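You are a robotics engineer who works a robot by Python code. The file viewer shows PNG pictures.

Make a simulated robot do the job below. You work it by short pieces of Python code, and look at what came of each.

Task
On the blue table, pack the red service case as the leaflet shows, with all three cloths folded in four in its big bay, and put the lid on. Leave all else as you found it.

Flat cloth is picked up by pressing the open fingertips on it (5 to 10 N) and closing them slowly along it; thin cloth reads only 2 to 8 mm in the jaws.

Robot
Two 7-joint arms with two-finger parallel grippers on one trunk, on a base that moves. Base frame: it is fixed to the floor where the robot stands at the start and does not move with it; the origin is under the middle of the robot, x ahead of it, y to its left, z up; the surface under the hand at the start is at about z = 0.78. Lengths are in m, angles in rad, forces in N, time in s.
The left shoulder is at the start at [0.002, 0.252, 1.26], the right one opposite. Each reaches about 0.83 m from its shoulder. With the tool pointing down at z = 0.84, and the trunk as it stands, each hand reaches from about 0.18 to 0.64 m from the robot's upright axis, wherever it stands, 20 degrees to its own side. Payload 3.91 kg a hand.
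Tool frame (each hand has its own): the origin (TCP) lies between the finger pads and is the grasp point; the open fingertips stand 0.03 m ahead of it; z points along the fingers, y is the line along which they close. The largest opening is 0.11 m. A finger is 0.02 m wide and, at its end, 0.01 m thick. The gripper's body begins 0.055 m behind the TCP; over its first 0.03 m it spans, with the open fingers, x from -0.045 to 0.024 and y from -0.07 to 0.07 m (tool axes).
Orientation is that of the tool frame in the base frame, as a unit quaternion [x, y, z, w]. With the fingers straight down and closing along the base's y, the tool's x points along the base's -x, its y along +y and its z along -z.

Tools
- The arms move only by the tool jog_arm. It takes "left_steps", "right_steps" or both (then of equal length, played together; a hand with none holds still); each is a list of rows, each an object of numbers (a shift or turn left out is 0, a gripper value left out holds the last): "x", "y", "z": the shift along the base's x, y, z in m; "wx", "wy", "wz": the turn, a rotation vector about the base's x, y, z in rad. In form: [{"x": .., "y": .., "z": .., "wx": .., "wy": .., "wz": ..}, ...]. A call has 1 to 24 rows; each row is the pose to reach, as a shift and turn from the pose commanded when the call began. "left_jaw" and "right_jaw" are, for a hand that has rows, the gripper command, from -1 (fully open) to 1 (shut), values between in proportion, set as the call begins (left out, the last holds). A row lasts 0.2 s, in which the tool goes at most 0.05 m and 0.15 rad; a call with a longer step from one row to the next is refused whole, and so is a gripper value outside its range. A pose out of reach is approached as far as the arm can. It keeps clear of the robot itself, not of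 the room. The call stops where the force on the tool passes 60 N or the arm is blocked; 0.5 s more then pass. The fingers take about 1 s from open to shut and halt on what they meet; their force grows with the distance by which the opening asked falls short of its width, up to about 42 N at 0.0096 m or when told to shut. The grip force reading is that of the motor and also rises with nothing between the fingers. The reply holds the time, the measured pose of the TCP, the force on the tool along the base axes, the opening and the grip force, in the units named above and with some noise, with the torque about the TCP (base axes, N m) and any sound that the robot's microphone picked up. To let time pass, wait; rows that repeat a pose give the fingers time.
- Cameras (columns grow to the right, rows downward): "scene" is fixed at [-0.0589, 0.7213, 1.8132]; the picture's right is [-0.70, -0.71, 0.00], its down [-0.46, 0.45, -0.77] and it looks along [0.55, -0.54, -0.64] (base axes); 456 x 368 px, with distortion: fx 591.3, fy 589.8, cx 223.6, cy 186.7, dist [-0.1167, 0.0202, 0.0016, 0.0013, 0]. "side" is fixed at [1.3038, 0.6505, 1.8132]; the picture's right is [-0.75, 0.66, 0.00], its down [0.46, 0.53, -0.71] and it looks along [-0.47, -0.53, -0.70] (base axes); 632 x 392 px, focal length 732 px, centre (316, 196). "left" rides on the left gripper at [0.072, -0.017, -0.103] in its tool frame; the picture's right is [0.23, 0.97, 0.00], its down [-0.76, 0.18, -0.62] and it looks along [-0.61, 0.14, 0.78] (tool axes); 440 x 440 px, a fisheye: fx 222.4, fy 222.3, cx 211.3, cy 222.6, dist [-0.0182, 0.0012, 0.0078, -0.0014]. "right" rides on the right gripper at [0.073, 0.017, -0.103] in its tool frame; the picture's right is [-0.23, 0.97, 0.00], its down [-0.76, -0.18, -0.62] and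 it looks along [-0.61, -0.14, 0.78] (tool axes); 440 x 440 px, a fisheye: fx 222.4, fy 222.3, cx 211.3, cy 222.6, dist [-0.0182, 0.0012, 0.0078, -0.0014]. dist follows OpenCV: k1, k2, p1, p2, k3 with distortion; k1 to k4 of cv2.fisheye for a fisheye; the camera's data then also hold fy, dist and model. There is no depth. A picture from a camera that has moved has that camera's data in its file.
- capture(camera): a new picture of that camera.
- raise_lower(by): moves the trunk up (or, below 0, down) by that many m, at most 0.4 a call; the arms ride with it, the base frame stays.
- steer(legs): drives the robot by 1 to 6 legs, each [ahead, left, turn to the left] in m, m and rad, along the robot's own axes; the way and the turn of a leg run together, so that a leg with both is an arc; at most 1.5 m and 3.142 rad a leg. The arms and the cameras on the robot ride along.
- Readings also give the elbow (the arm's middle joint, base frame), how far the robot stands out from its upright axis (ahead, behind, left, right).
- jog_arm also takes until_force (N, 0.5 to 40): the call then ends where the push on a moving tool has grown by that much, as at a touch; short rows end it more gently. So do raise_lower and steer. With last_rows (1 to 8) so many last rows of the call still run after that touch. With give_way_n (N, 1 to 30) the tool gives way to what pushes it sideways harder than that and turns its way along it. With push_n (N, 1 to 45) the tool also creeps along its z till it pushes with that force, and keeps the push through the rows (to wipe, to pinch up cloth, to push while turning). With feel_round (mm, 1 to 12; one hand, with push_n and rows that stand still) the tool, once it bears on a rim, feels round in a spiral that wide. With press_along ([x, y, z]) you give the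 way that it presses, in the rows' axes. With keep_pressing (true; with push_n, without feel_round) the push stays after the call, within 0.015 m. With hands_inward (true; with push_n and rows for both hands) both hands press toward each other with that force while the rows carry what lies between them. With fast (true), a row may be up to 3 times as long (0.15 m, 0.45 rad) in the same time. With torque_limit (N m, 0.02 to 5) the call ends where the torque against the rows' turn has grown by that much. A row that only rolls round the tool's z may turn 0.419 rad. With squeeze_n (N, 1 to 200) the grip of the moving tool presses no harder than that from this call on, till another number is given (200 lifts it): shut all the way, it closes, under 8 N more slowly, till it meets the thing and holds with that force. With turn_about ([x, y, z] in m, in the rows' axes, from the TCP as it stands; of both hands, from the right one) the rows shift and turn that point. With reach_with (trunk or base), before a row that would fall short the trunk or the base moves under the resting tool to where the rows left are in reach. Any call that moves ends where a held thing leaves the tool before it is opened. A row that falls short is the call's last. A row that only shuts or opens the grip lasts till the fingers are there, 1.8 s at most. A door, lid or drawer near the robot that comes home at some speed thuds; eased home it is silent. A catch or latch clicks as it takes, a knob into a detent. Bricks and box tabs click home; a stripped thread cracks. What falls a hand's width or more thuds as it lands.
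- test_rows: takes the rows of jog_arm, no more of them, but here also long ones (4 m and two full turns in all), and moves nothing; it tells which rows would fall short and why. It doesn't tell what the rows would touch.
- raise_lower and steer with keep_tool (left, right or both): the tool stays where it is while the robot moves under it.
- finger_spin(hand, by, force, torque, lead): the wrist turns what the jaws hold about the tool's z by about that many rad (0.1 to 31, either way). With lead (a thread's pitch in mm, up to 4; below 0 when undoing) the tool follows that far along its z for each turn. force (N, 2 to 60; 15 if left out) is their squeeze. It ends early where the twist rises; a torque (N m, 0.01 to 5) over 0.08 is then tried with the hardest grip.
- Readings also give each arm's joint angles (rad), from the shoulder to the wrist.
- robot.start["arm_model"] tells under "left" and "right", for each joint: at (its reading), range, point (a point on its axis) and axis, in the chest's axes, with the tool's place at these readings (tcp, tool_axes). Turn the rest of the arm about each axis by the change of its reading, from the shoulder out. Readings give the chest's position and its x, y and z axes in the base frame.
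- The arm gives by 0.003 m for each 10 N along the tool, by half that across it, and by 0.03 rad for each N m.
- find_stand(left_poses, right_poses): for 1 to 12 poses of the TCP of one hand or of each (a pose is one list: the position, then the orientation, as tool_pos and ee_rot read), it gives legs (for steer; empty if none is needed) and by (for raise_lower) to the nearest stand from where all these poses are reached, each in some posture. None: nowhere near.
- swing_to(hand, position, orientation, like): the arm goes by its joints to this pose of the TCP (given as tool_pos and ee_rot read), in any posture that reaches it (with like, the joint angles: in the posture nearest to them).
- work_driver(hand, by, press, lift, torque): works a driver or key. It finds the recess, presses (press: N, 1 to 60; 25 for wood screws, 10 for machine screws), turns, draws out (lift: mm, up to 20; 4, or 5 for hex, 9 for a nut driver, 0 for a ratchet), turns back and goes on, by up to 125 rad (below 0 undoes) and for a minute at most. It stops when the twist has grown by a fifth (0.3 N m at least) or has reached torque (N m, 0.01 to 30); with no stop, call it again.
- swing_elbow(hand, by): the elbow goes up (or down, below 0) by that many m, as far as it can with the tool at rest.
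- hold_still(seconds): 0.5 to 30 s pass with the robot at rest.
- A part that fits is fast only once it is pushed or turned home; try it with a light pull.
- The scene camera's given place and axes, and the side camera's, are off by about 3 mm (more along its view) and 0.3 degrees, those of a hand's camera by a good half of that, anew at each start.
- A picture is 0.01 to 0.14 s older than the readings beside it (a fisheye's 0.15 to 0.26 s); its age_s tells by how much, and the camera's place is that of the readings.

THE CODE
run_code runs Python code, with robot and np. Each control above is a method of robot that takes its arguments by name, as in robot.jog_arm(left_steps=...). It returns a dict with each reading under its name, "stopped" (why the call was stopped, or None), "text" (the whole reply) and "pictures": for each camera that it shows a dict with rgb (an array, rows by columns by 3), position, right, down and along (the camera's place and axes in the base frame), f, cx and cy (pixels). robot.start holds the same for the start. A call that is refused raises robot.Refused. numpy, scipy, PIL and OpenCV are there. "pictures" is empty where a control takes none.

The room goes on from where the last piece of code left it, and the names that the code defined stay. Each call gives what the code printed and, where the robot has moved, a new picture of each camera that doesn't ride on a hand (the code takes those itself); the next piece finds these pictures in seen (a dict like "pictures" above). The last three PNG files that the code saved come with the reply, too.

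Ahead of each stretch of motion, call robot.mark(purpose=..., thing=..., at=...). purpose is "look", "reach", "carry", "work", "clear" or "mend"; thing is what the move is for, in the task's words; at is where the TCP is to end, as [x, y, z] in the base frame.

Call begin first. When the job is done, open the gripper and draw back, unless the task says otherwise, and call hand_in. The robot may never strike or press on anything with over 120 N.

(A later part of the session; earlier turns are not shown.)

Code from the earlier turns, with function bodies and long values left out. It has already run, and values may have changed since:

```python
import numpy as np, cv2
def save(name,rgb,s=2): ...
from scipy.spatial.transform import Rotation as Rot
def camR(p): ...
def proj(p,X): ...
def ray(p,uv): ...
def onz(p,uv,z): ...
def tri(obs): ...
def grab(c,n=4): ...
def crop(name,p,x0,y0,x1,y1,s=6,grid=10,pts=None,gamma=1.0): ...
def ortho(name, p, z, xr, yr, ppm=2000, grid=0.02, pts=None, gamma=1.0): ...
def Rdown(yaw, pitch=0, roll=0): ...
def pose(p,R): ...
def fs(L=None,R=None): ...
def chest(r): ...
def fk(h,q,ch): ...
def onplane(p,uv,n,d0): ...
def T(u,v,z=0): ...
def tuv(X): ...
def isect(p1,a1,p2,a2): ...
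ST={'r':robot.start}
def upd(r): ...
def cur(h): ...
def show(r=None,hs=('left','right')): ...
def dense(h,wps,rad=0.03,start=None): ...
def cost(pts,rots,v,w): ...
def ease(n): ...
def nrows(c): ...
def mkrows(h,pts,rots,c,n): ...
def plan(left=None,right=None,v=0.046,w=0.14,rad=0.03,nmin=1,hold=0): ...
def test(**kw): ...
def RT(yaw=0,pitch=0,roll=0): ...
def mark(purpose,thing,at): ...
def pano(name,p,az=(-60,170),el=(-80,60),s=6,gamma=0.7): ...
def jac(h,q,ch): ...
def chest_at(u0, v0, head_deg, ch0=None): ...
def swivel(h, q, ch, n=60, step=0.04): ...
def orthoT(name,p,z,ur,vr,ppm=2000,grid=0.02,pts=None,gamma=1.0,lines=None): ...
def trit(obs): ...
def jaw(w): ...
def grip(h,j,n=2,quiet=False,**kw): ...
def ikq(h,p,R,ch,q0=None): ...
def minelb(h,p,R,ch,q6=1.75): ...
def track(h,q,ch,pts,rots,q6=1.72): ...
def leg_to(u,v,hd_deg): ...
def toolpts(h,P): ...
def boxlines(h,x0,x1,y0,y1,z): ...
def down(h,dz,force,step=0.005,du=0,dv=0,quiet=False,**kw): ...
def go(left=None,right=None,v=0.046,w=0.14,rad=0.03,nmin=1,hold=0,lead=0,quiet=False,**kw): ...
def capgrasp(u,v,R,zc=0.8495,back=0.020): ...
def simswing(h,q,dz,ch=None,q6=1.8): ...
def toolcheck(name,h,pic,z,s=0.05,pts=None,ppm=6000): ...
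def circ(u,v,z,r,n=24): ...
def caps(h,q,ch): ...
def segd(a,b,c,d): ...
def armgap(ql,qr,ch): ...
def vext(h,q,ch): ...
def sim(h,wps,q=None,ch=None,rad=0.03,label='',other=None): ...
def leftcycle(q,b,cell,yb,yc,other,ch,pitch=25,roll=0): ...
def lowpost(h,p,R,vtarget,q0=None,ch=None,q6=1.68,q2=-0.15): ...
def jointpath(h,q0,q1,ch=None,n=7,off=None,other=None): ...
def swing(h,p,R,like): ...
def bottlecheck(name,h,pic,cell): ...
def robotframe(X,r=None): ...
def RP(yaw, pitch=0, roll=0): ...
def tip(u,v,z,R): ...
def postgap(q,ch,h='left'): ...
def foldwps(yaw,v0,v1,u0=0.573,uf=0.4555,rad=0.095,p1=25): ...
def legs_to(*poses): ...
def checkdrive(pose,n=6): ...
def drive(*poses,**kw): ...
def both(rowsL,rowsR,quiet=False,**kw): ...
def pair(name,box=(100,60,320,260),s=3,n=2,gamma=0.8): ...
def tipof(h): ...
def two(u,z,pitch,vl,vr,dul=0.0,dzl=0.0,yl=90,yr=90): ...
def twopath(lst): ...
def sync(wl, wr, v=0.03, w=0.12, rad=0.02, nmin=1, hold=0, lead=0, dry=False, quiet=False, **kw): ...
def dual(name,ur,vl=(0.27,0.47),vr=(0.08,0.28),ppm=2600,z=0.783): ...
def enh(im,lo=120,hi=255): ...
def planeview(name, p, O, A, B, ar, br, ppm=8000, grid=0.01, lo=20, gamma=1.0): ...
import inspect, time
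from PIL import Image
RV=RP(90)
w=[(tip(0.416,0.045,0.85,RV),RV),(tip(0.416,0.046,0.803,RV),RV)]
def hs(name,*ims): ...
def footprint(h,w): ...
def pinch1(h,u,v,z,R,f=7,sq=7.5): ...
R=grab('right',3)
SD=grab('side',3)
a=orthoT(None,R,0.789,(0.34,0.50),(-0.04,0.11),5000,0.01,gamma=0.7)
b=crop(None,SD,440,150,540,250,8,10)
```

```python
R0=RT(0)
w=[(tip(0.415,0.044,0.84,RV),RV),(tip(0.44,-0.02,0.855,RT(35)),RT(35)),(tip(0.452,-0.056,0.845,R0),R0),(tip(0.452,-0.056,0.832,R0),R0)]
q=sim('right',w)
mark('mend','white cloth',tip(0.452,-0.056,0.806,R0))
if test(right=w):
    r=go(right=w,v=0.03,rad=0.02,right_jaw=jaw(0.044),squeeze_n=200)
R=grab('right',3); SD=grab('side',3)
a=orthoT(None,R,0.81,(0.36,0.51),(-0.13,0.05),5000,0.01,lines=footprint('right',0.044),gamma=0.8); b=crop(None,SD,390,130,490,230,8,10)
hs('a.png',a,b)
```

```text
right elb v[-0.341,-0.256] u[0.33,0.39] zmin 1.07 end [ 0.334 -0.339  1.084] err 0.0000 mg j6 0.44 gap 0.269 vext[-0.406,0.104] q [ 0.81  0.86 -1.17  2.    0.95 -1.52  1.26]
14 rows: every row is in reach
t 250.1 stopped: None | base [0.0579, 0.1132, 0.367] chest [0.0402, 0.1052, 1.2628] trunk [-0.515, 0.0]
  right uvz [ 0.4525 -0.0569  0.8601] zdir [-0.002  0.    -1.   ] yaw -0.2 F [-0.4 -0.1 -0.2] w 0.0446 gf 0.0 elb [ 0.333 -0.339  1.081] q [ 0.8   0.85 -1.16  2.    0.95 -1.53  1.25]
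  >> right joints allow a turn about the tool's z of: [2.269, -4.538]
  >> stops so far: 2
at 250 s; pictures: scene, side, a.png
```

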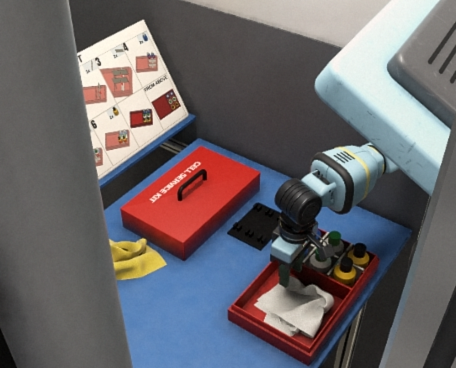

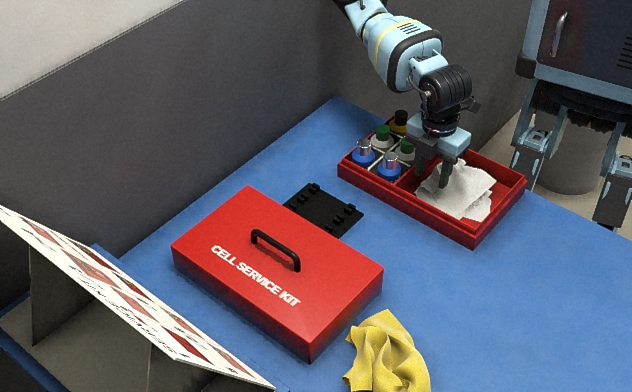

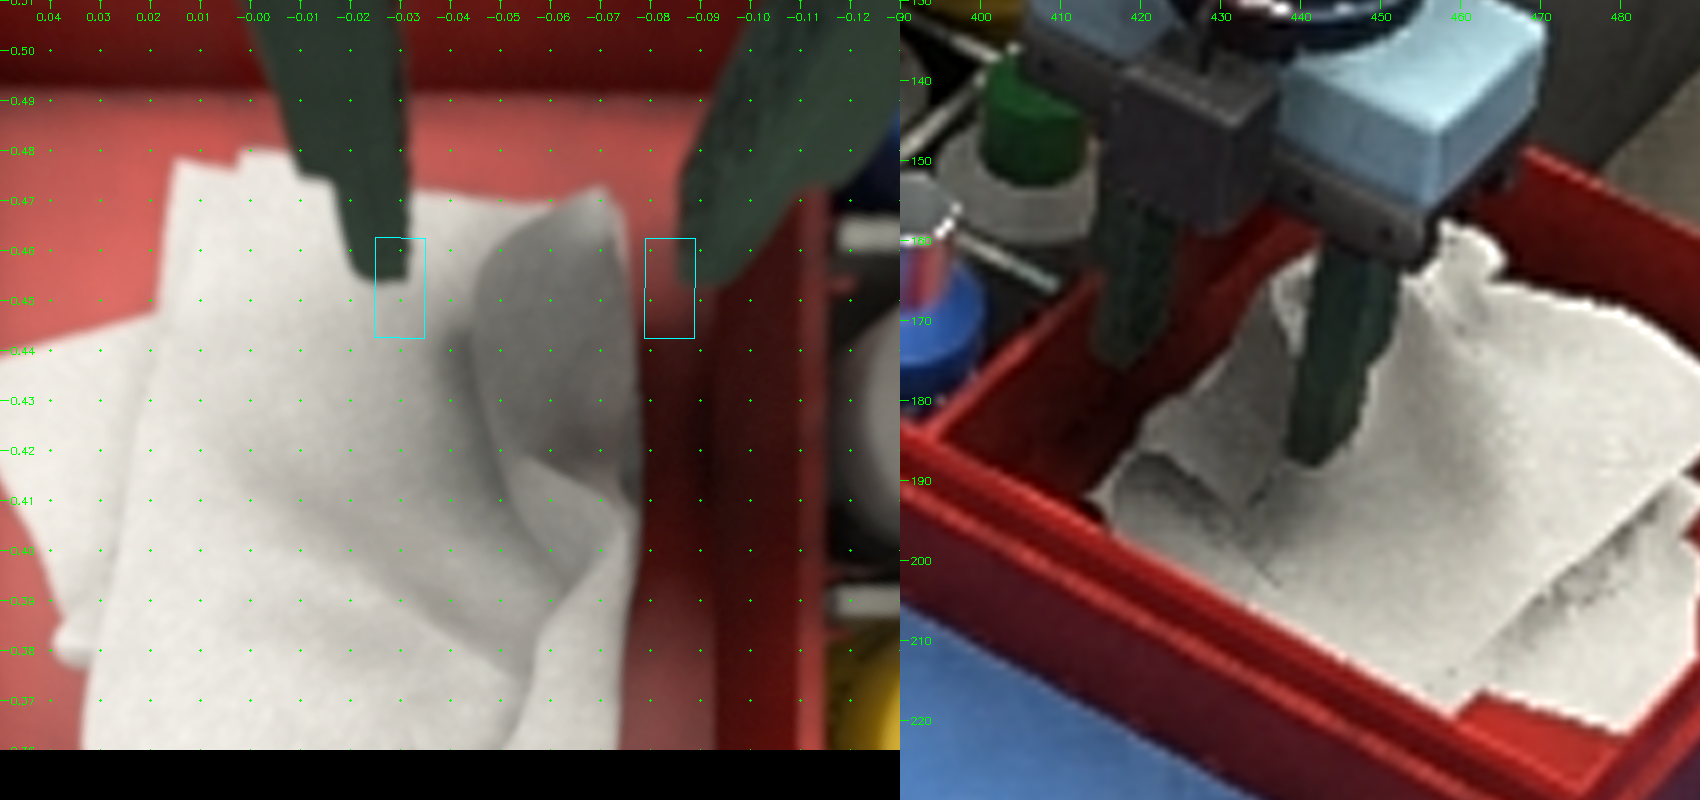

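```python
go(right=[(tip(0.455,-0.0595,0.805,R0),R0)],v=0.02,quiet=True)
grip('right',1.0,n=2,squeeze_n=20)
w=[(tip(0.45,-0.055,0.85,RP(0,5)),RP(0,5)),(tip(0.43,-0.02,0.93,RP(5,18)),RP(5,18))]
q=sim('right',w)
if ST['r']['right_gripper_width']>0.001:
    mark('mend','white cloth',w[-1][0])
    go(right=w,v=0.025)
R=grab('right',2); SD=grab('side',3); S=grab('scene',3)
hs('a.png',crop(None,SD,390,90,540,250,5,10),crop(None,S,200,220,350,368,5,10))
crop('b.png',R,60,40,380,280,3,20,gamma=0.7)
```

```text
t 253.7 stopped: None | base [0.0579, 0.1132, 0.367] chest [0.0402, 0.1052, 1.2628] trunk [-0.515, 0.0]
  right uvz [ 0.4553 -0.0591  0.8345] zdir [-0.002 -0.002 -1.   ] yaw -0.2 F [-0.1 -0.3  0.2] w 0.0022 gf 21.7 elb [ 0.328 -0.336  1.073] q [ 0.77  0.83 -1.17  1.94  0.91 -1.48  1.22]
  >> right joints allow a turn about the tool's z of: [2.793, -4.538]
  >> stops so far: 2
 right elb v[-0.345,-0.326] u[0.33,0.36] zmin 1.07 end [ 0.356 -0.326  1.096] err 0.0000 mg j4 0.12 gap 0.307 vext[-0.410,0.064] q [ 0.93  0.82 -1.23  2.39  0.73 -1.77  1.49]
t 255.6 stopped: None | base [0.0579, 0.1132, 0.367] chest [0.0402, 0.1052, 1.2628] trunk [-0.515, 0.0]
  right uvz [ 0.4203 -0.0204  0.9585] zdir [ 0.31  -0.    -0.951] yaw 5.1 F [-0.3 -0.2 -0.2] w 0.0022 gf 21.6 elb [ 0.353 -0.325  1.092] q [ 0.9   0.81 -1.2   2.39  0.72 -1.78  1.47]
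  >> right joints allow a turn about the tool's z of: [1.745, -5.236]
  >> stops so far: 2
at 256 s; pictures: scene, side, a.png, b.png
```

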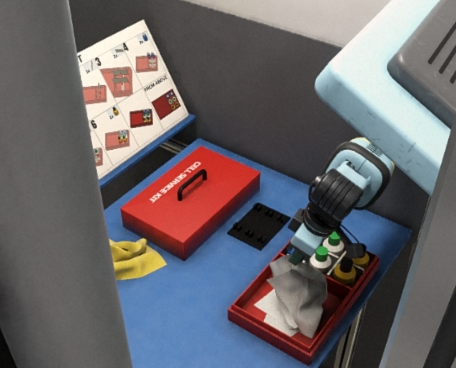

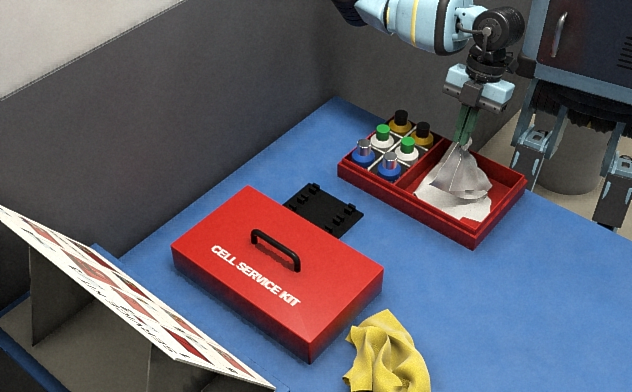

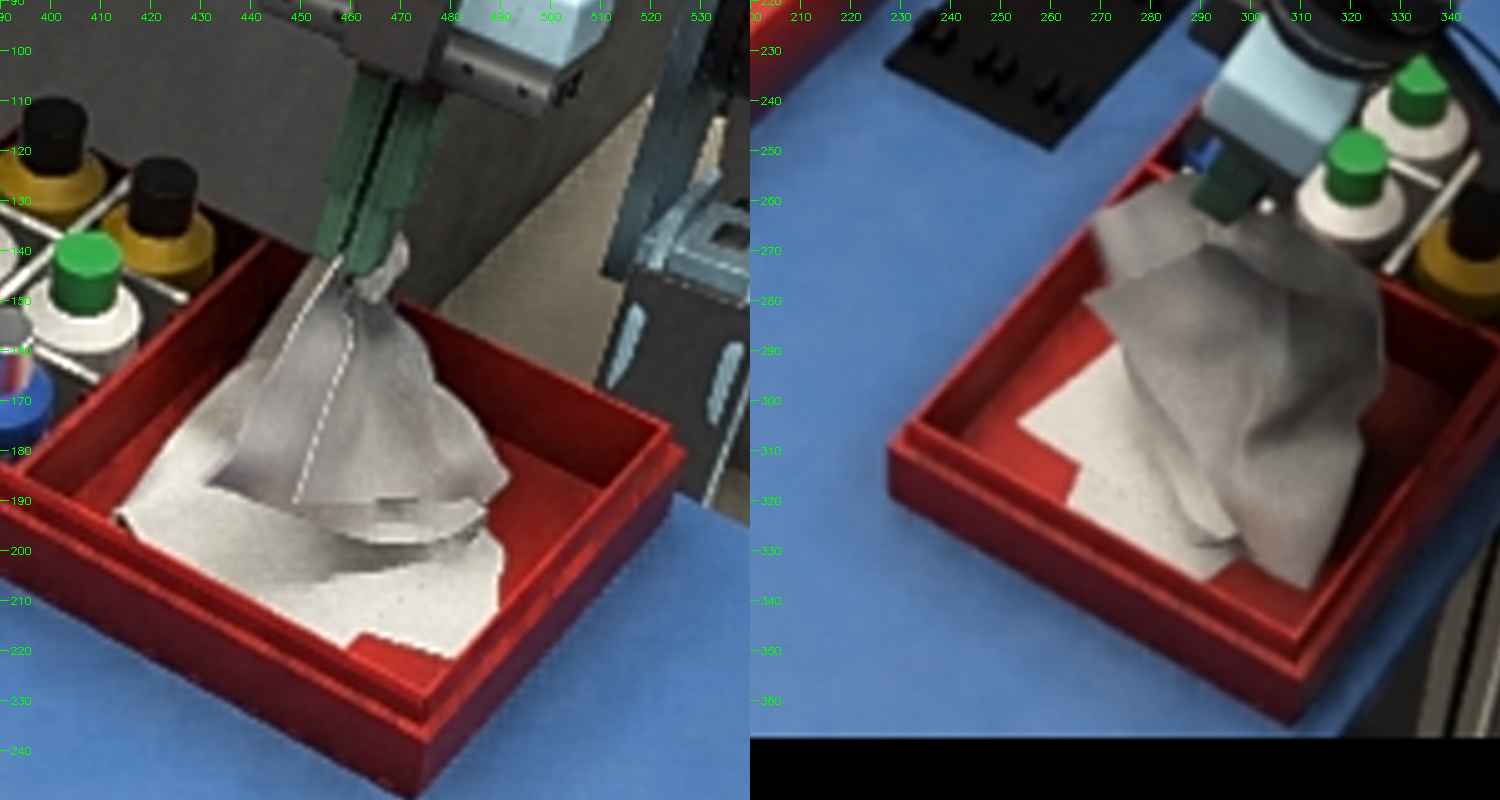

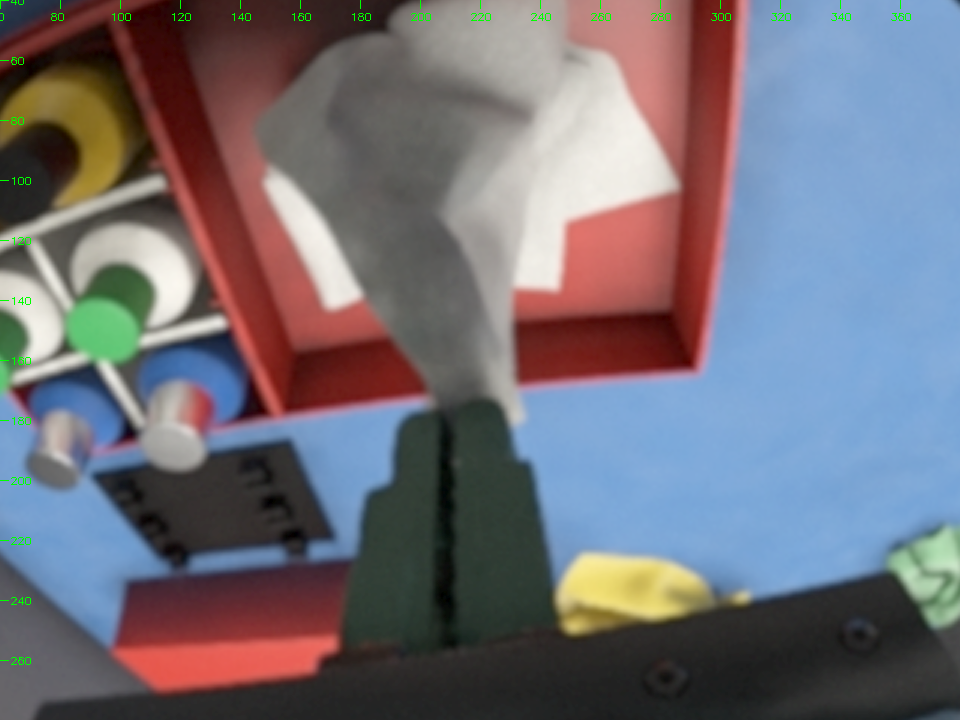

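```python
w=[(tip(0.47,0.0,1.05,RP(5,42)),RP(5,42)),(tip(0.54,0.06,1.15,RP(5,58,5)),RP(5,58,5)),(tip(0.58,0.17,1.15,RP(5,58,12)),RP(5,58,12))]
q=sim('right',w)
mark('mend','white cloth',w[-1][0])
if test(right=w):
    go(right=w,v=0.032)
R=grab('right',2); SD=grab('side',3); S=grab('scene',3); L=grab('left',2)
hs('a.png',crop(None,SD,440,110,620,340,4.5,10),crop(None,S,100,150,280,368,4.5,10))
hs('b.png',crop(None,R,60,0,380,280,3,20,gamma=0.7),crop(None,L,0,0,300,280,3,20,gamma=0.7))
```

```text
right elb v[-0.326,-0.153] u[0.36,0.46] zmin 1.10 end [ 0.459 -0.153  1.302] err 0.0049 mg j4 0.00 gap 0.260 vext[-0.391,0.240] q [ 1.83  0.32 -1.7   2.01  0.65 -1.66  1.94]
10 rows: right hand would fall short: row 4 (row 4: joint 4 at its end (1 is at the shoulder); short by 0.031 m and 0.105 rad; another posture of the arm reaches the last pose; with reach_with the robot looks for a place from which the rows are in reach)
at 257 s; pictures: scene, side, a.png, b.png
```

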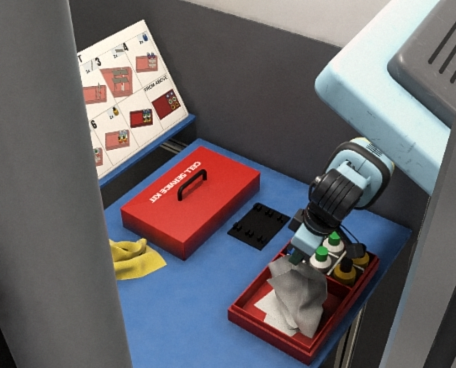

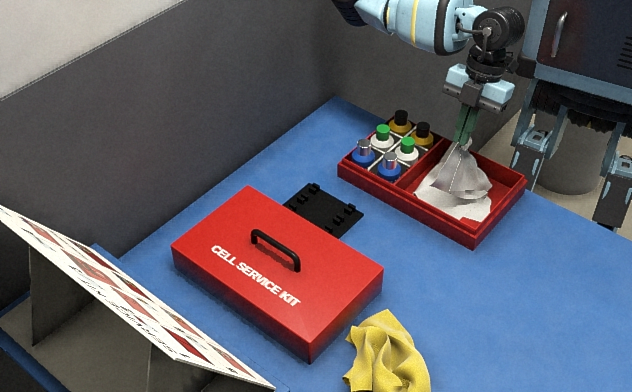

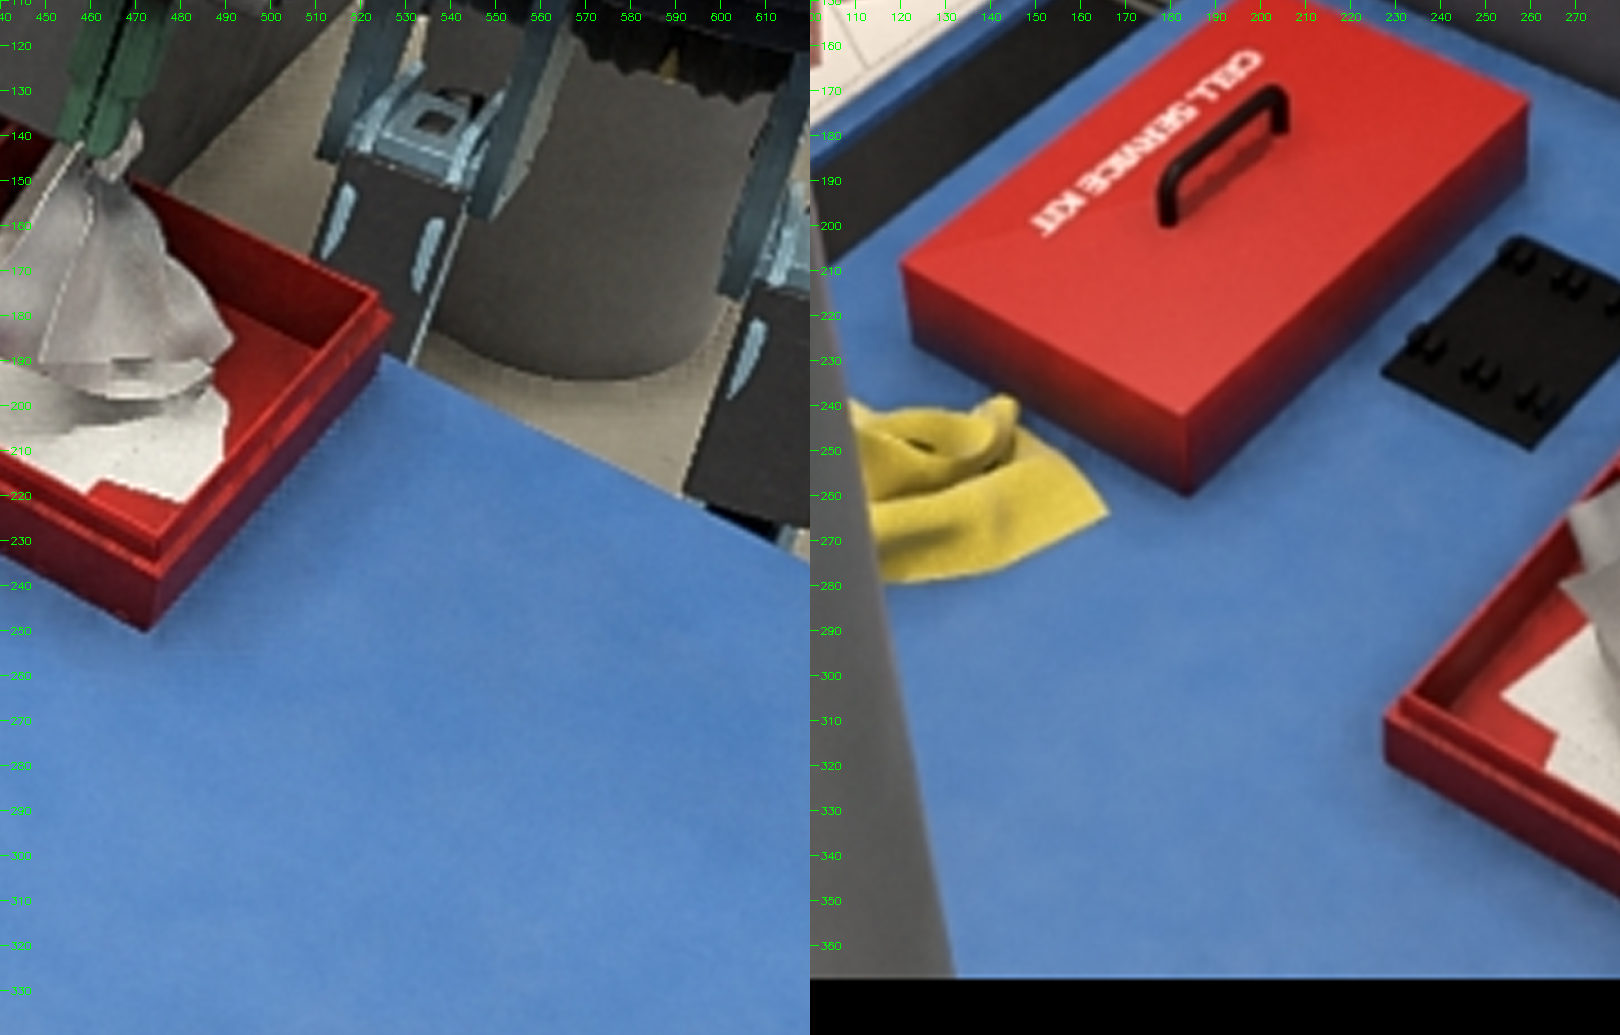

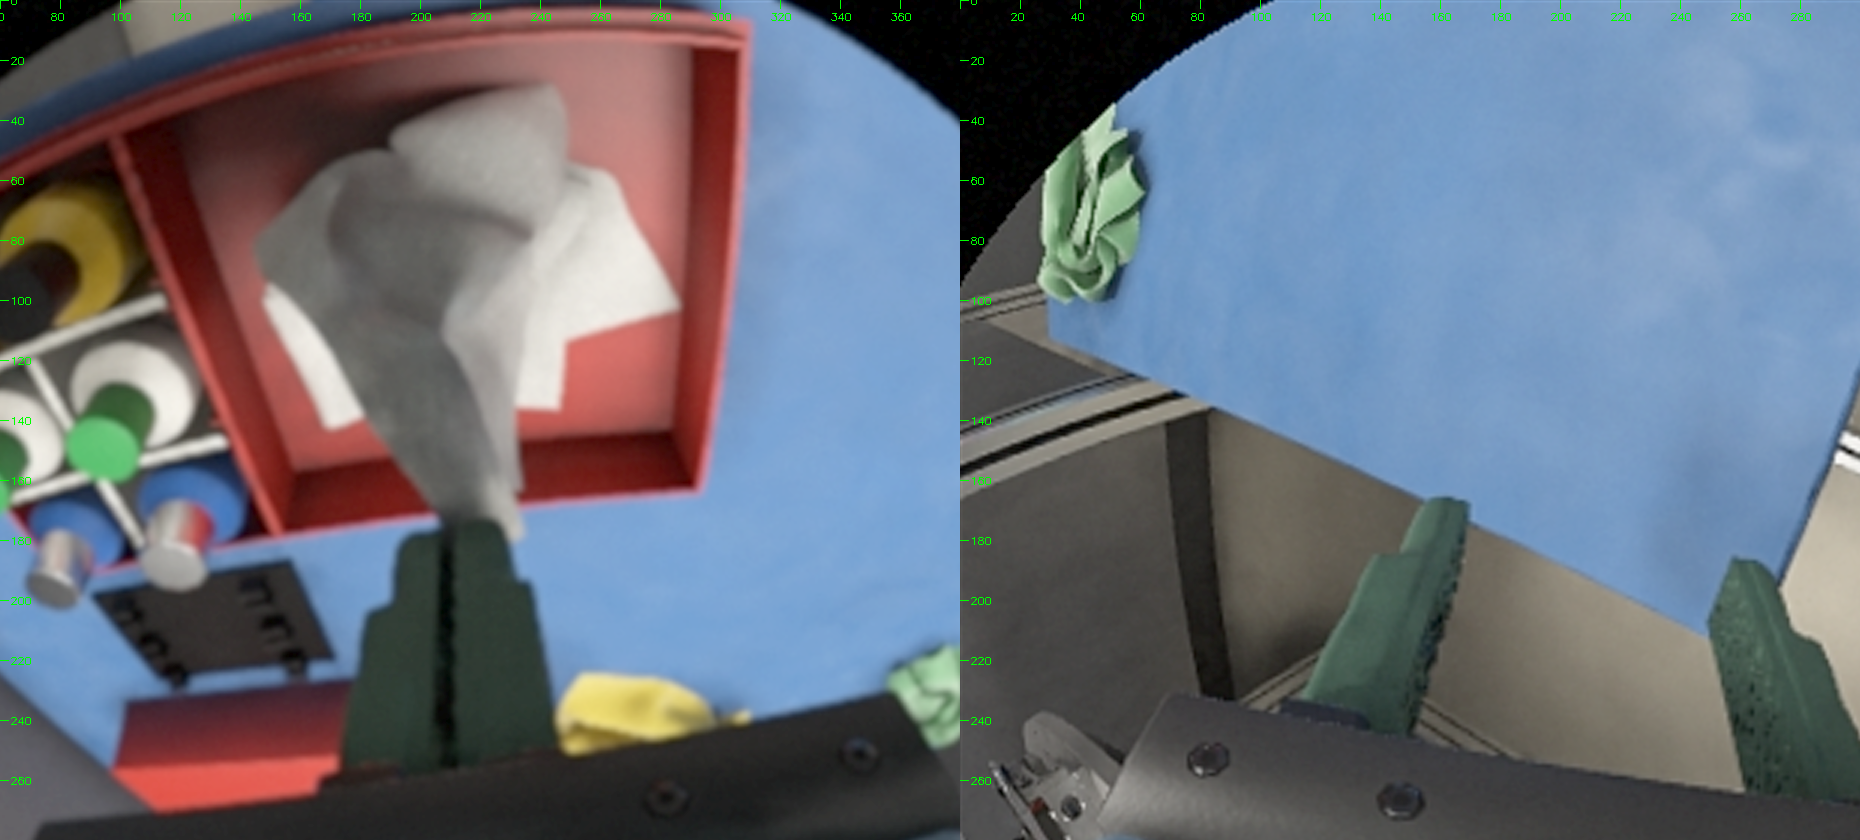

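```python
w=[(tip(0.49,0.02,1.02,RP(5,28)),RP(5,28)),(tip(0.57,0.07,1.15,RP(5,50,3)),RP(5,50,3)),(tip(0.60,0.17,1.16,RP(5,54,10)),RP(5,54,10))]
q=sim('right',w)
mark('mend','white cloth',w[-1][0])
if test(right=w):
    go(right=w,v=0.032)
    R=grab('right',2); SD=grab('side',3); S=grab('scene',3); L=grab('left',2)
    hs('a.png',crop(None,SD,440,110,620,340,4.5,10),crop(None,S,100,150,280,368,4.5,10))
    hs('b.png',crop(None,R,60,0,380,280,3,20,gamma=0.7),crop(None,L,0,0,300,280,3,20,gamma=0.7))
```

```text
right elb v[-0.326,-0.158] u[0.36,0.46] zmin 1.10 end [ 0.462 -0.158  1.264] err 0.0000 mg j4 0.12 gap 0.284 vext[-0.391,0.241] q [ 1.69  0.34 -1.49  1.92  0.64 -1.7   1.7 ]
10 rows: every row is in reach
t 259.9 stopped: None | base [0.0579, 0.1132, 0.367] chest [0.0401, 0.105, 1.2629] trunk [-0.515, 0.0]
  right uvz [0.5754 0.1676 1.1773] zdir [ 0.811  0.101 -0.577] yaw 2.8 F [-0.2 -0.4 -0.4] w 0.0022 gf 22.4 elb [ 0.461 -0.154  1.241] q [ 1.61  0.32 -1.41  1.92  0.58 -1.74  1.64]
  >> right joints allow a turn about the tool's z of: [2.269, -5.236]
  >> stops so far: 2
at 261 s; pictures: scene, side, a.png, b.png
```

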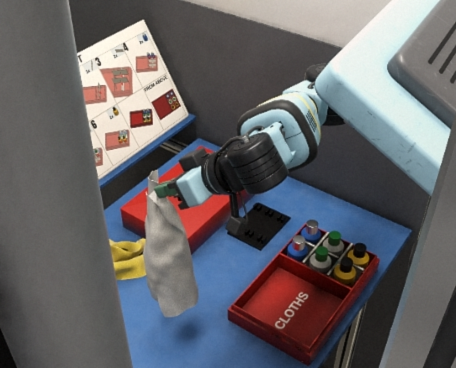

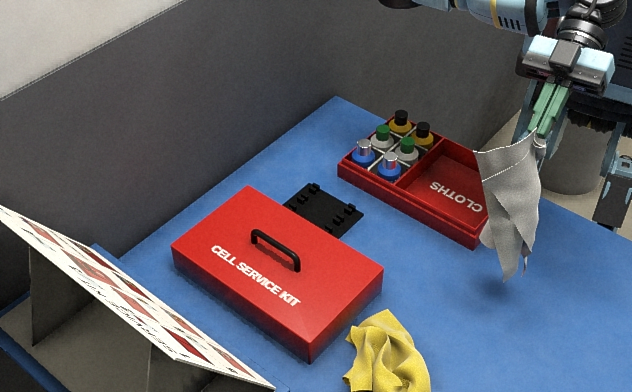

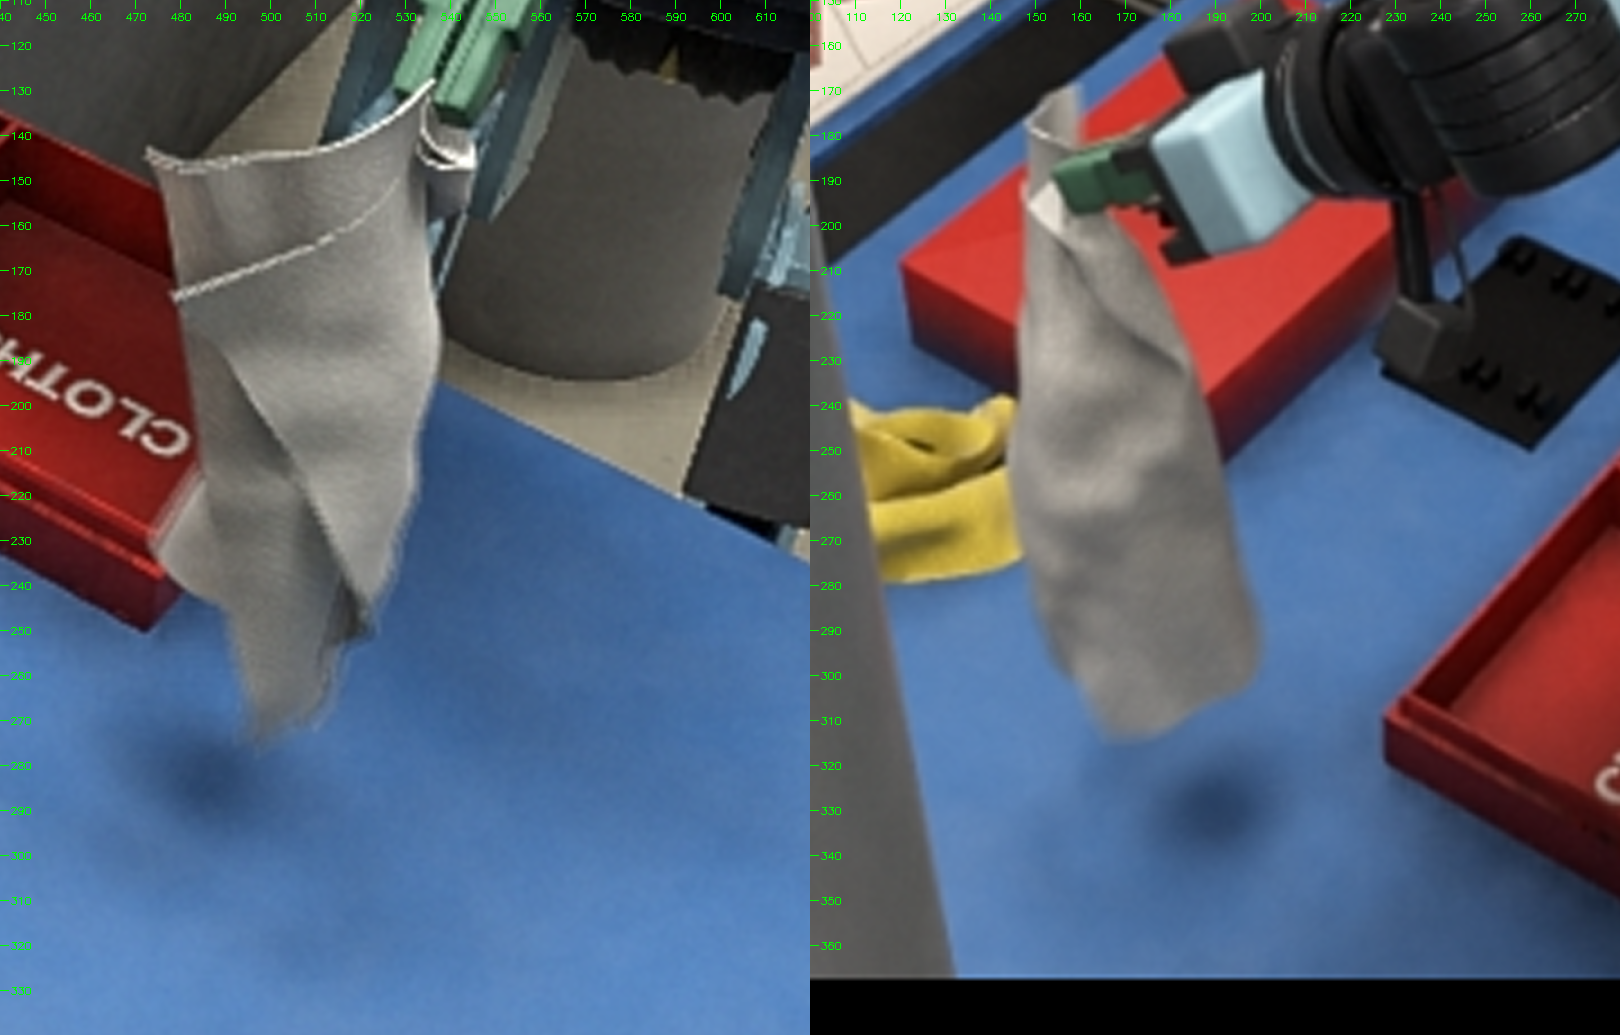

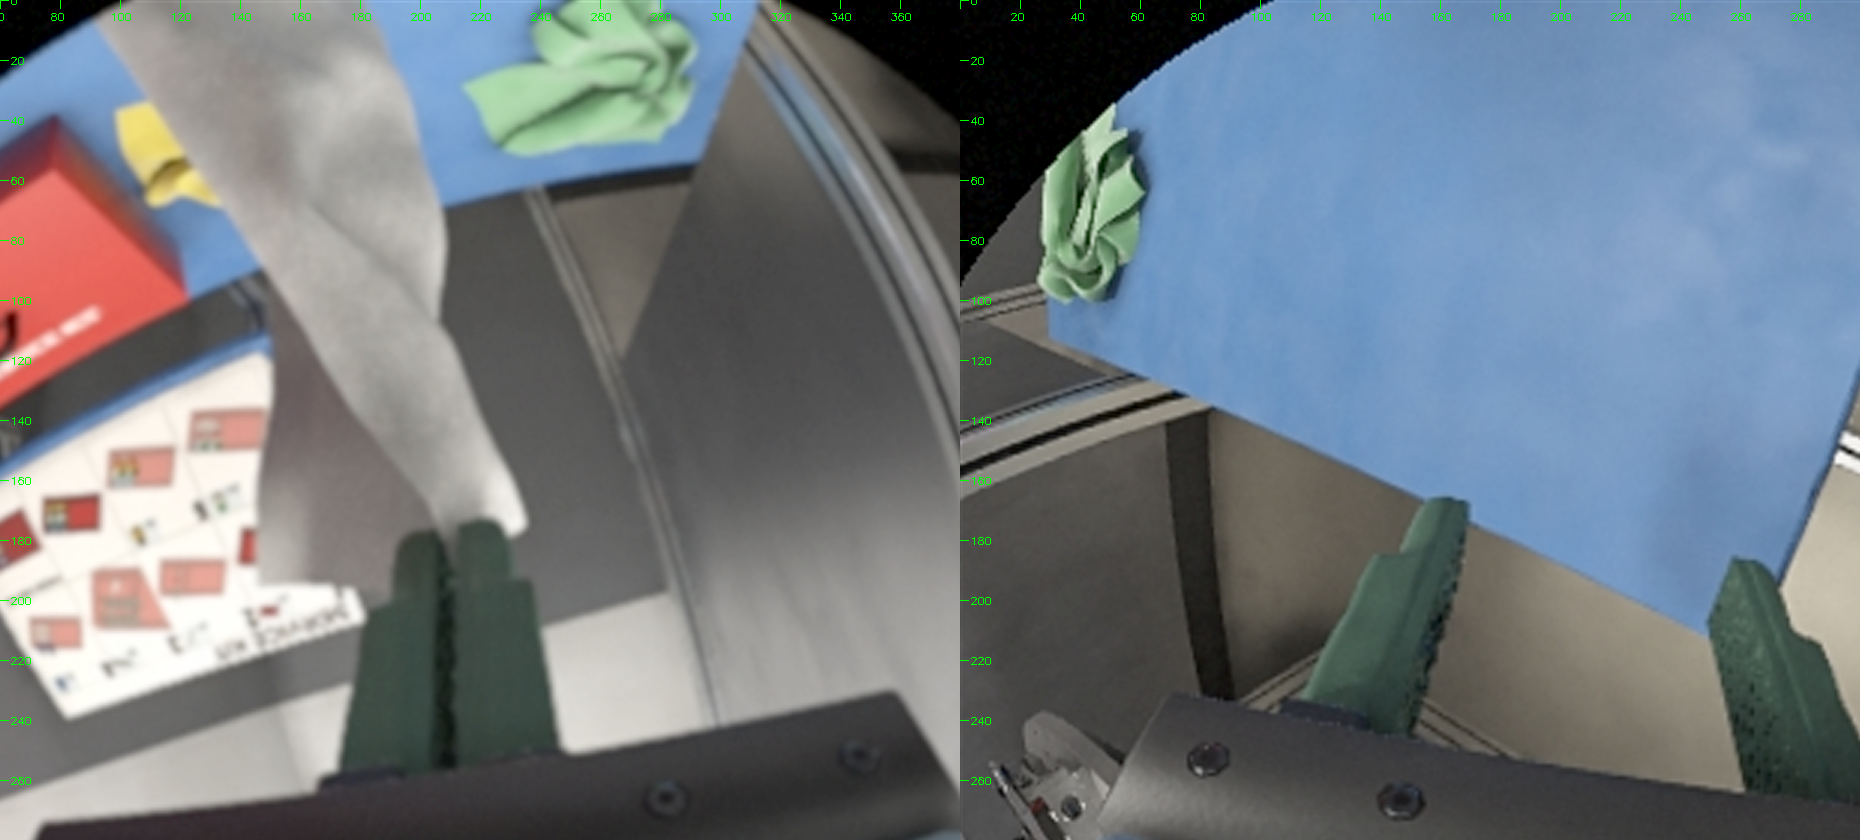

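```python
R=grab('right',2); SD=grab('side',4); S=grab('scene',4)
hs('a.png',crop(None,SD,460,120,560,300,6,10,gamma=0.8),crop(None,S,125,155,225,335,6,10,gamma=0.8))
crop('b.png',R,60,0,300,240,4,20,gamma=0.7)
```

```text
at 263 s; pictures: a.png, b.png
```

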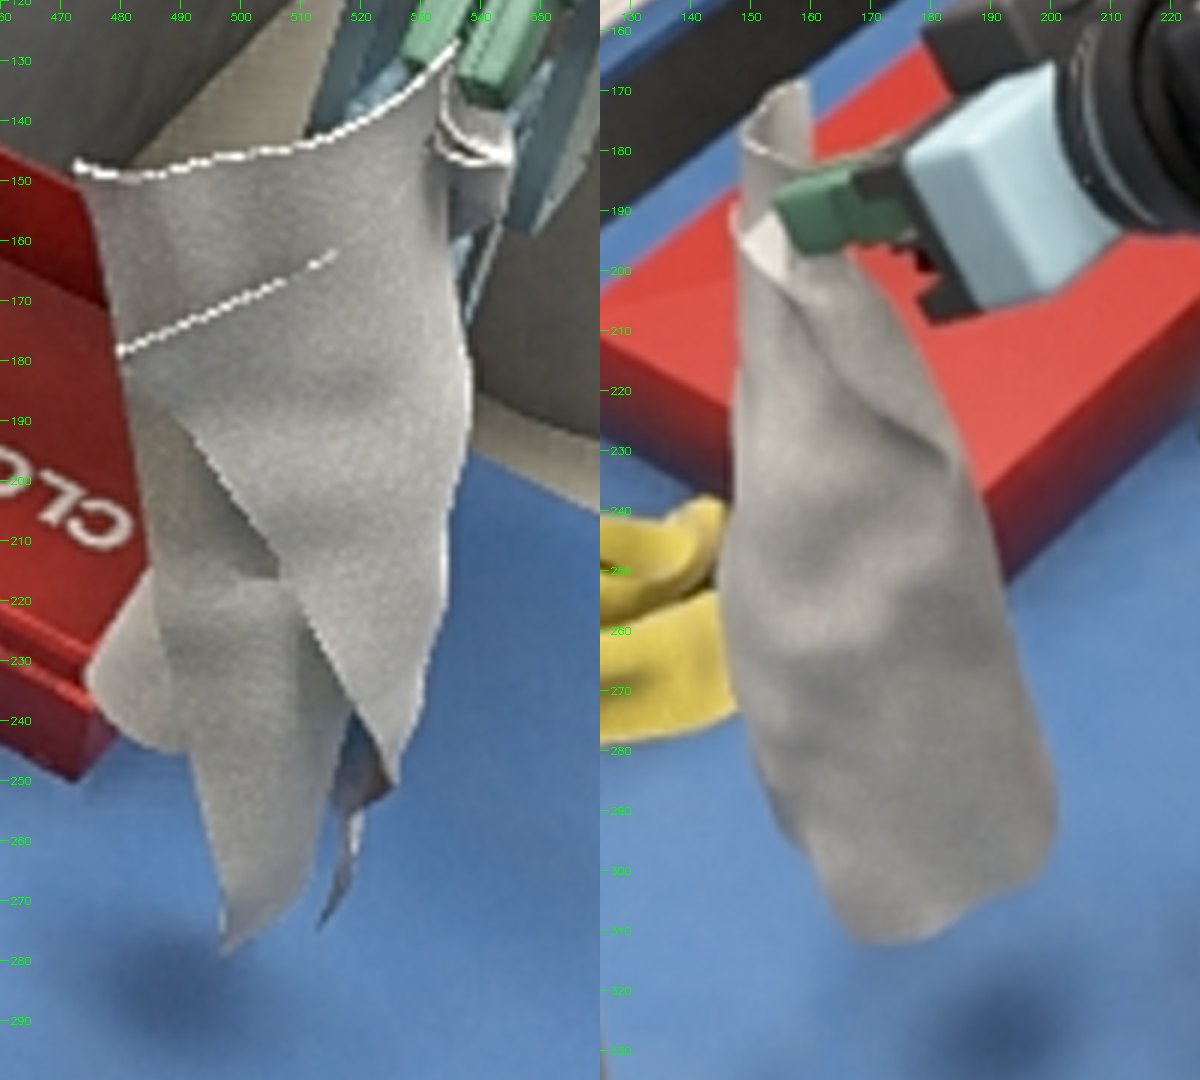

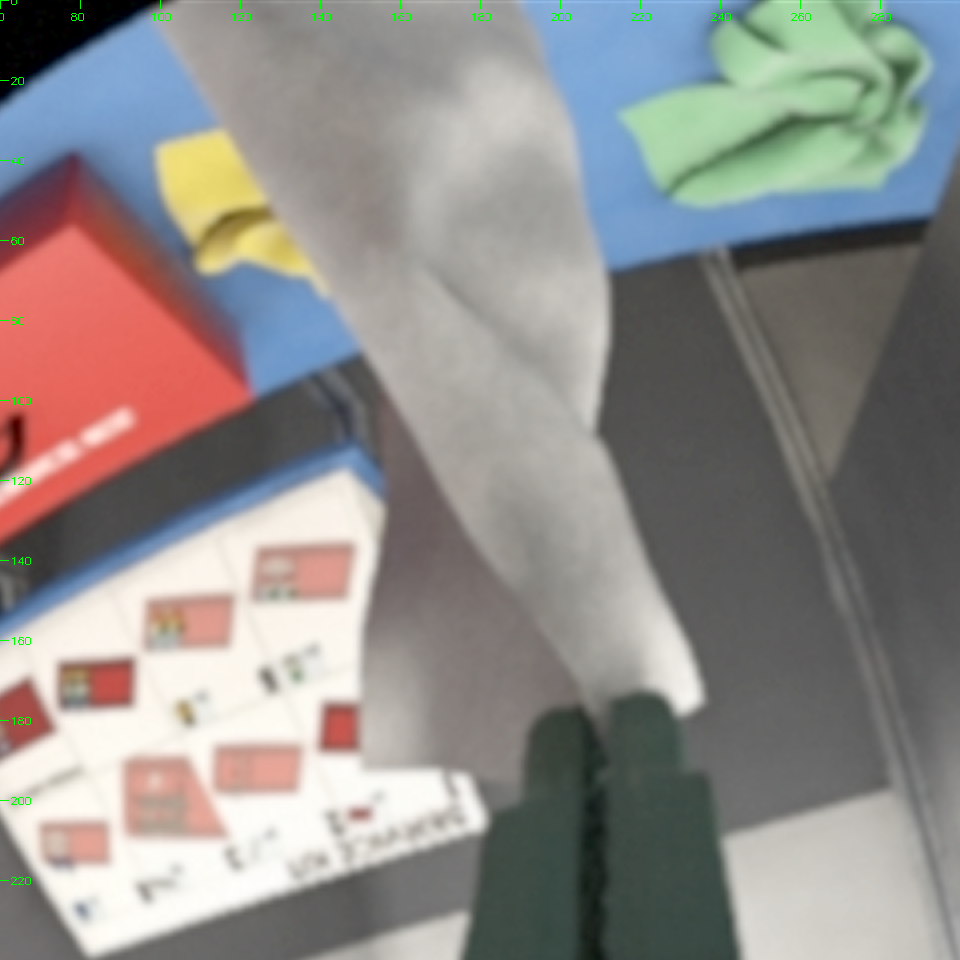

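```python
print('A',trit([(SD,(472.5,147.5)),(R,(150,192)),(S,(159,168))]))
for nm,px in (('B',(480,178.5)),('C',(497,279)),('D',(513,275)),('Dflute',(526,250)),('backright',(475,233))):
    print(nm)
    for z in ((1.04,1.06,1.08,1.10) if nm=='B' else (0.84,0.86,0.88,0.90,0.92)):
        X=onz(SD,[px],z)[0]; print('  ',np.round(tuv(X),3),'dist from grip %.3f'%np.linalg.norm(tuv(X)-tipof('right')),'scene',np.round(proj(S,X)[0]),'right',np.round(proj(R,X)[0]))
print(tipof('right'), tuv(SD['position']), tuv(S['position']))
```

```text
A (array([0.6566, 0.1078, 1.1445]), [array([-2.6, -1.1]), array([1.2, 4.7]), array([-0.5,  3.8])])
B
   [0.597 0.108 1.04 ] dist from grip 0.135 scene [186. 226.] right [104.  84.]
   [0.618 0.116 1.06 ] dist from grip 0.115 scene [174. 217.] right [125. 106.]
   [0.638 0.125 1.08 ] dist from grip 0.100 scene [162. 207.] right [145. 127.]
   [0.659 0.133 1.1  ] dist from grip 0.092 scene [150. 197.] right [164. 148.]
C
   [0.591 0.173 0.84 ] dist from grip 0.320 scene [172. 316.] right [142. -33.]
   [0.607 0.179 0.86 ] dist from grip 0.300 scene [164. 308.] right [151. -21.]
   [0.623 0.184 0.88 ] dist from grip 0.281 scene [155. 299.] right [161.  -8.]
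   [0.64  0.189 0.9  ] dist from grip 0.264 scene [147. 291.] right [170.   6.]
   [0.656 0.195 0.92 ] dist from grip 0.248 scene [138. 282.] right [180.  20.]
D
   [0.565 0.19  0.84 ] dist from grip 0.322 scene [177. 327.] right [149. -52.]
   [0.582 0.195 0.86 ] dist from grip 0.301 scene [168. 319.] right [159. -39.]
   [0.599 0.2   0.88 ] dist from grip 0.282 scene [159. 310.] right [168. -25.]
   [0.616 0.205 0.9  ] dist from grip 0.263 scene [150. 301.] right [178. -11.]
   [0.633 0.21  0.92 ] dist from grip 0.246 scene [141. 292.] right [188.   5.]
Dflute
   [0.501 0.18  0.84 ] dist from grip 0.335 scene [205. 340.] right [124. -90.]
   [0.519 0.185 0.86 ] dist from grip 0.311 scene [196. 331.] right [135. -77.]
   [0.537 0.19  0.88 ] dist from grip 0.288 scene [187. 322.] right [147. -62.]
   [0.555 0.196 0.9  ] dist from grip 0.265 scene [177. 313.] right [159. -47.]
   [0.574 0.201 0.92 ] dist from grip 0.243 scene [168. 303.] right [171. -30.]
backright
   [0.523 0.09  0.84 ] dist from grip 0.339 scene [223. 306.] right [ 60. -41.]
   [0.54  0.097 0.86 ] dist from grip 0.315 scene [214. 298.] right [ 70. -29.]
   [0.558 0.104 0.88 ] dist from grip 0.291 scene [205. 290.] right [ 82. -17.]
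   [0.576 0.111 0.9  ] dist from grip 0.268 scene [196. 281.] right [93. -4.]
   [0.594 0.118 0.92 ] dist from grip 0.246 scene [186. 273.] right [106.  10.]
[0.5997 0.1706 1.16  ] [1.3903 0.4361 1.8132] [0.0559 0.7215 1.8132]
at 263 s; pictures: none, as the robot has not moved
```

```python
def RA(az,yaw,pitch,roll=0): return Rot.from_euler('z',np.radians(az))*RP(yaw,pitch,roll)
for tgt in [(0.56,0.12,1.14,RP(130,0)),(0.56,0.12,1.14,RP(130,10,10)),(0.56,0.12,1.14,RP(130,0,20))]:
    w=[(tip(0.58,0.145,1.15,RP(65,28,10)),RP(65,28,10)),(tip(*tgt),tgt[3])]
    q=sim('right',w); test(right=w)
for az in (-35,-50,-65):
    RL=RA(az,180,60)
    wl=[(tip(0.42,0.35,0.91,RA(az/2,135,45)),RA(az/2,135,45)),(tip(0.47,0.27,0.95,RL),RL)]
    ql=sim('left',wl,other=q); print(postgap(ql,chest(ST['r'])))
    ql=sim('left',[(tip(0.55,0.16,0.92,RL),RL)],q=ql,other=q)
```

```text
right elb v[-0.205,-0.155] u[0.46,0.46] zmin 1.24 end [ 0.459 -0.165  1.301] err 0.0000 mg j6 0.25 gap 0.284 vext[-0.269,0.241] q [ 1.8   0.36 -1.43  1.46  1.66 -1.76 -0.94]
19 rows: every row is in reach
 right elb v[-0.215,-0.155] u[0.45,0.46] zmin 1.24 end [ 0.453 -0.213  1.299] err 0.0000 mg j6 0.26 gap 0.284 vext[-0.280,0.241] q [ 1.8   0.5  -1.44  1.72  1.55 -1.54 -0.83]
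18 rows: every row is in reach
 right elb v[-0.237,-0.155] u[0.45,0.46] zmin 1.24 end [ 0.45  -0.234  1.273] err 0.0000 mg j6 0.26 gap 0.284 vext[-0.302,0.241] q [ 1.71  0.56 -1.34  1.64  1.7  -1.47 -0.97]
18 rows: every row is in reach
 left elb v[0.229,0.354] u[-0.05,0.07] zmin 0.93 end [0.067 0.229 0.951] err 0.0000 mg j2 0.00 gap 0.199 vext[0.164,0.502] q [ 0.08 -0.4   0.16  2.16  0.51 -1.51  2.14]
0.09125017430010421
 left elb v[0.227,0.229] u[0.07,0.10] zmin 0.95 end [0.097 0.228 0.958] err 0.0000 mg j2 0.00 gap 0.090 vext[0.130,0.439] q [ 0.17 -0.4  -0.13  1.81  0.33 -1.14  2.31]
 left elb v[0.243,0.354] u[-0.05,0.11] zmin 0.93 end [0.114 0.243 0.956] err 0.0000 mg j2 0.00 gap 0.199 vext[0.178,0.502] q [ 0.24 -0.4   0.3   2.04  0.62 -1.77  1.96]
0.09125017430010421
 left elb v[0.239,0.243] u[0.11,0.13] zmin 0.96 end [0.133 0.239 0.964] err 0.0000 mg j2 0.00 gap 0.094 vext[0.132,0.476] q [ 0.3  -0.4   0.    1.7   0.52 -1.37  2.06]
 left elb v[0.302,0.354] u[-0.05,0.12] zmin 0.93 end [0.124 0.339 0.942] err 0.0000 mg j4 0.16 gap 0.199 vext[0.241,0.503] q [ 0.32 -0.1   0.13  1.87  0.94 -1.77  2.02]
0.08984022541576539
 left elb v[0.291,0.339] u[0.12,0.17] zmin 0.94 end [0.17  0.291 0.966] err 0.0000 mg j2 0.14 gap 0.096 vext[0.133,0.503] q [ 0.45 -0.26 -0.03  1.54  0.75 -1.5   1.97]
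at 263 s; pictures: scene, side
```

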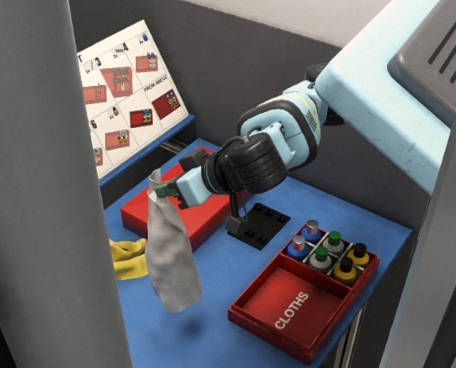

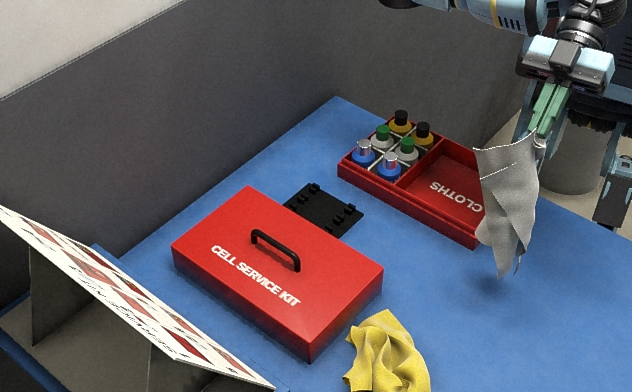

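```python
Rr=RP(160,0,15)
w=[(tip(0.58,0.145,1.155,RP(80,28,12)),RP(80,28,12)),(tip(0.56,0.12,1.15,Rr),Rr)]
q=sim('right',w)
RL=RA(-60,180,60)
wl=[(tip(0.41,0.37,0.91,RA(-30,135,45)),RA(-30,135,45)),(tip(0.48,0.28,0.95,RL),RL)]
ql=sim('left',wl,other=q)
mark('mend','white cloth',wl[-1][0])
if test(left=wl,right=w):
    go(left=wl,right=w,left_jaw=jaw(0.04))
    time.sleep(2.5)
    R=grab('right',1); SD=grab('side',1); S=grab('scene',1); L=grab('left',1)
    hs('a.png',crop(None,SD,460,110,600,310,5,10,gamma=0.8),crop(None,S,125,155,265,355,5,10,gamma=0.8))
    hs('b.png',crop(None,L,60,0,380,280,3,20,gamma=0.7),crop(None,R,60,0,380,280,3,20,gamma=0.7))
```

```text
right elb v[-0.231,-0.155] u[0.45,0.46] zmin 1.24 end [ 0.452 -0.218  1.297] err 0.0000 mg j6 0.26 gap 0.284 vext[-0.296,0.241] q [ 1.79  0.52 -1.41  1.59  1.74 -1.52 -1.48]
 left elb v[0.302,0.354] u[-0.05,0.13] zmin 0.93 end [0.128 0.319 0.944] err 0.0000 mg j4 0.16 gap 0.209 vext[0.238,0.510] q [ 0.32 -0.17  0.2   1.89  0.85 -1.77  2.01]
22 rows: every row is in reach
t 267.9 stopped: None | base [0.0579, 0.1132, 0.367] chest [0.0405, 0.1057, 1.2625] trunk [-0.515, 0.0]
  left uvz [0.4671 0.3029 0.9642] zdir [ 0.432 -0.749 -0.502] yaw 120.1 F [ 0.2 -0.  -0.1] w 0.0415 gf 0.1 elb [0.119 0.345 0.94 ] q [ 0.31 -0.08  0.13  1.89  0.92 -1.7   2.08]
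  right uvz [0.5607 0.1116 1.1782] zdir [ 0.001  0.258 -0.966] yaw 159.5 F [-0.2  0.  -0.4] w 0.0022 gf 21.4 elb [ 0.452 -0.218  1.294] q [ 1.79  0.52 -1.4   1.6   1.73 -1.53 -1.48]
  >> left joints allow a turn about the tool's z of: [5.411, 0.0]
  >> right joints allow a turn about the tool's z of: [4.538, -1.396]
  >> stops so far: 2
at 269 s; pictures: scene, side, a.png, b.png
```

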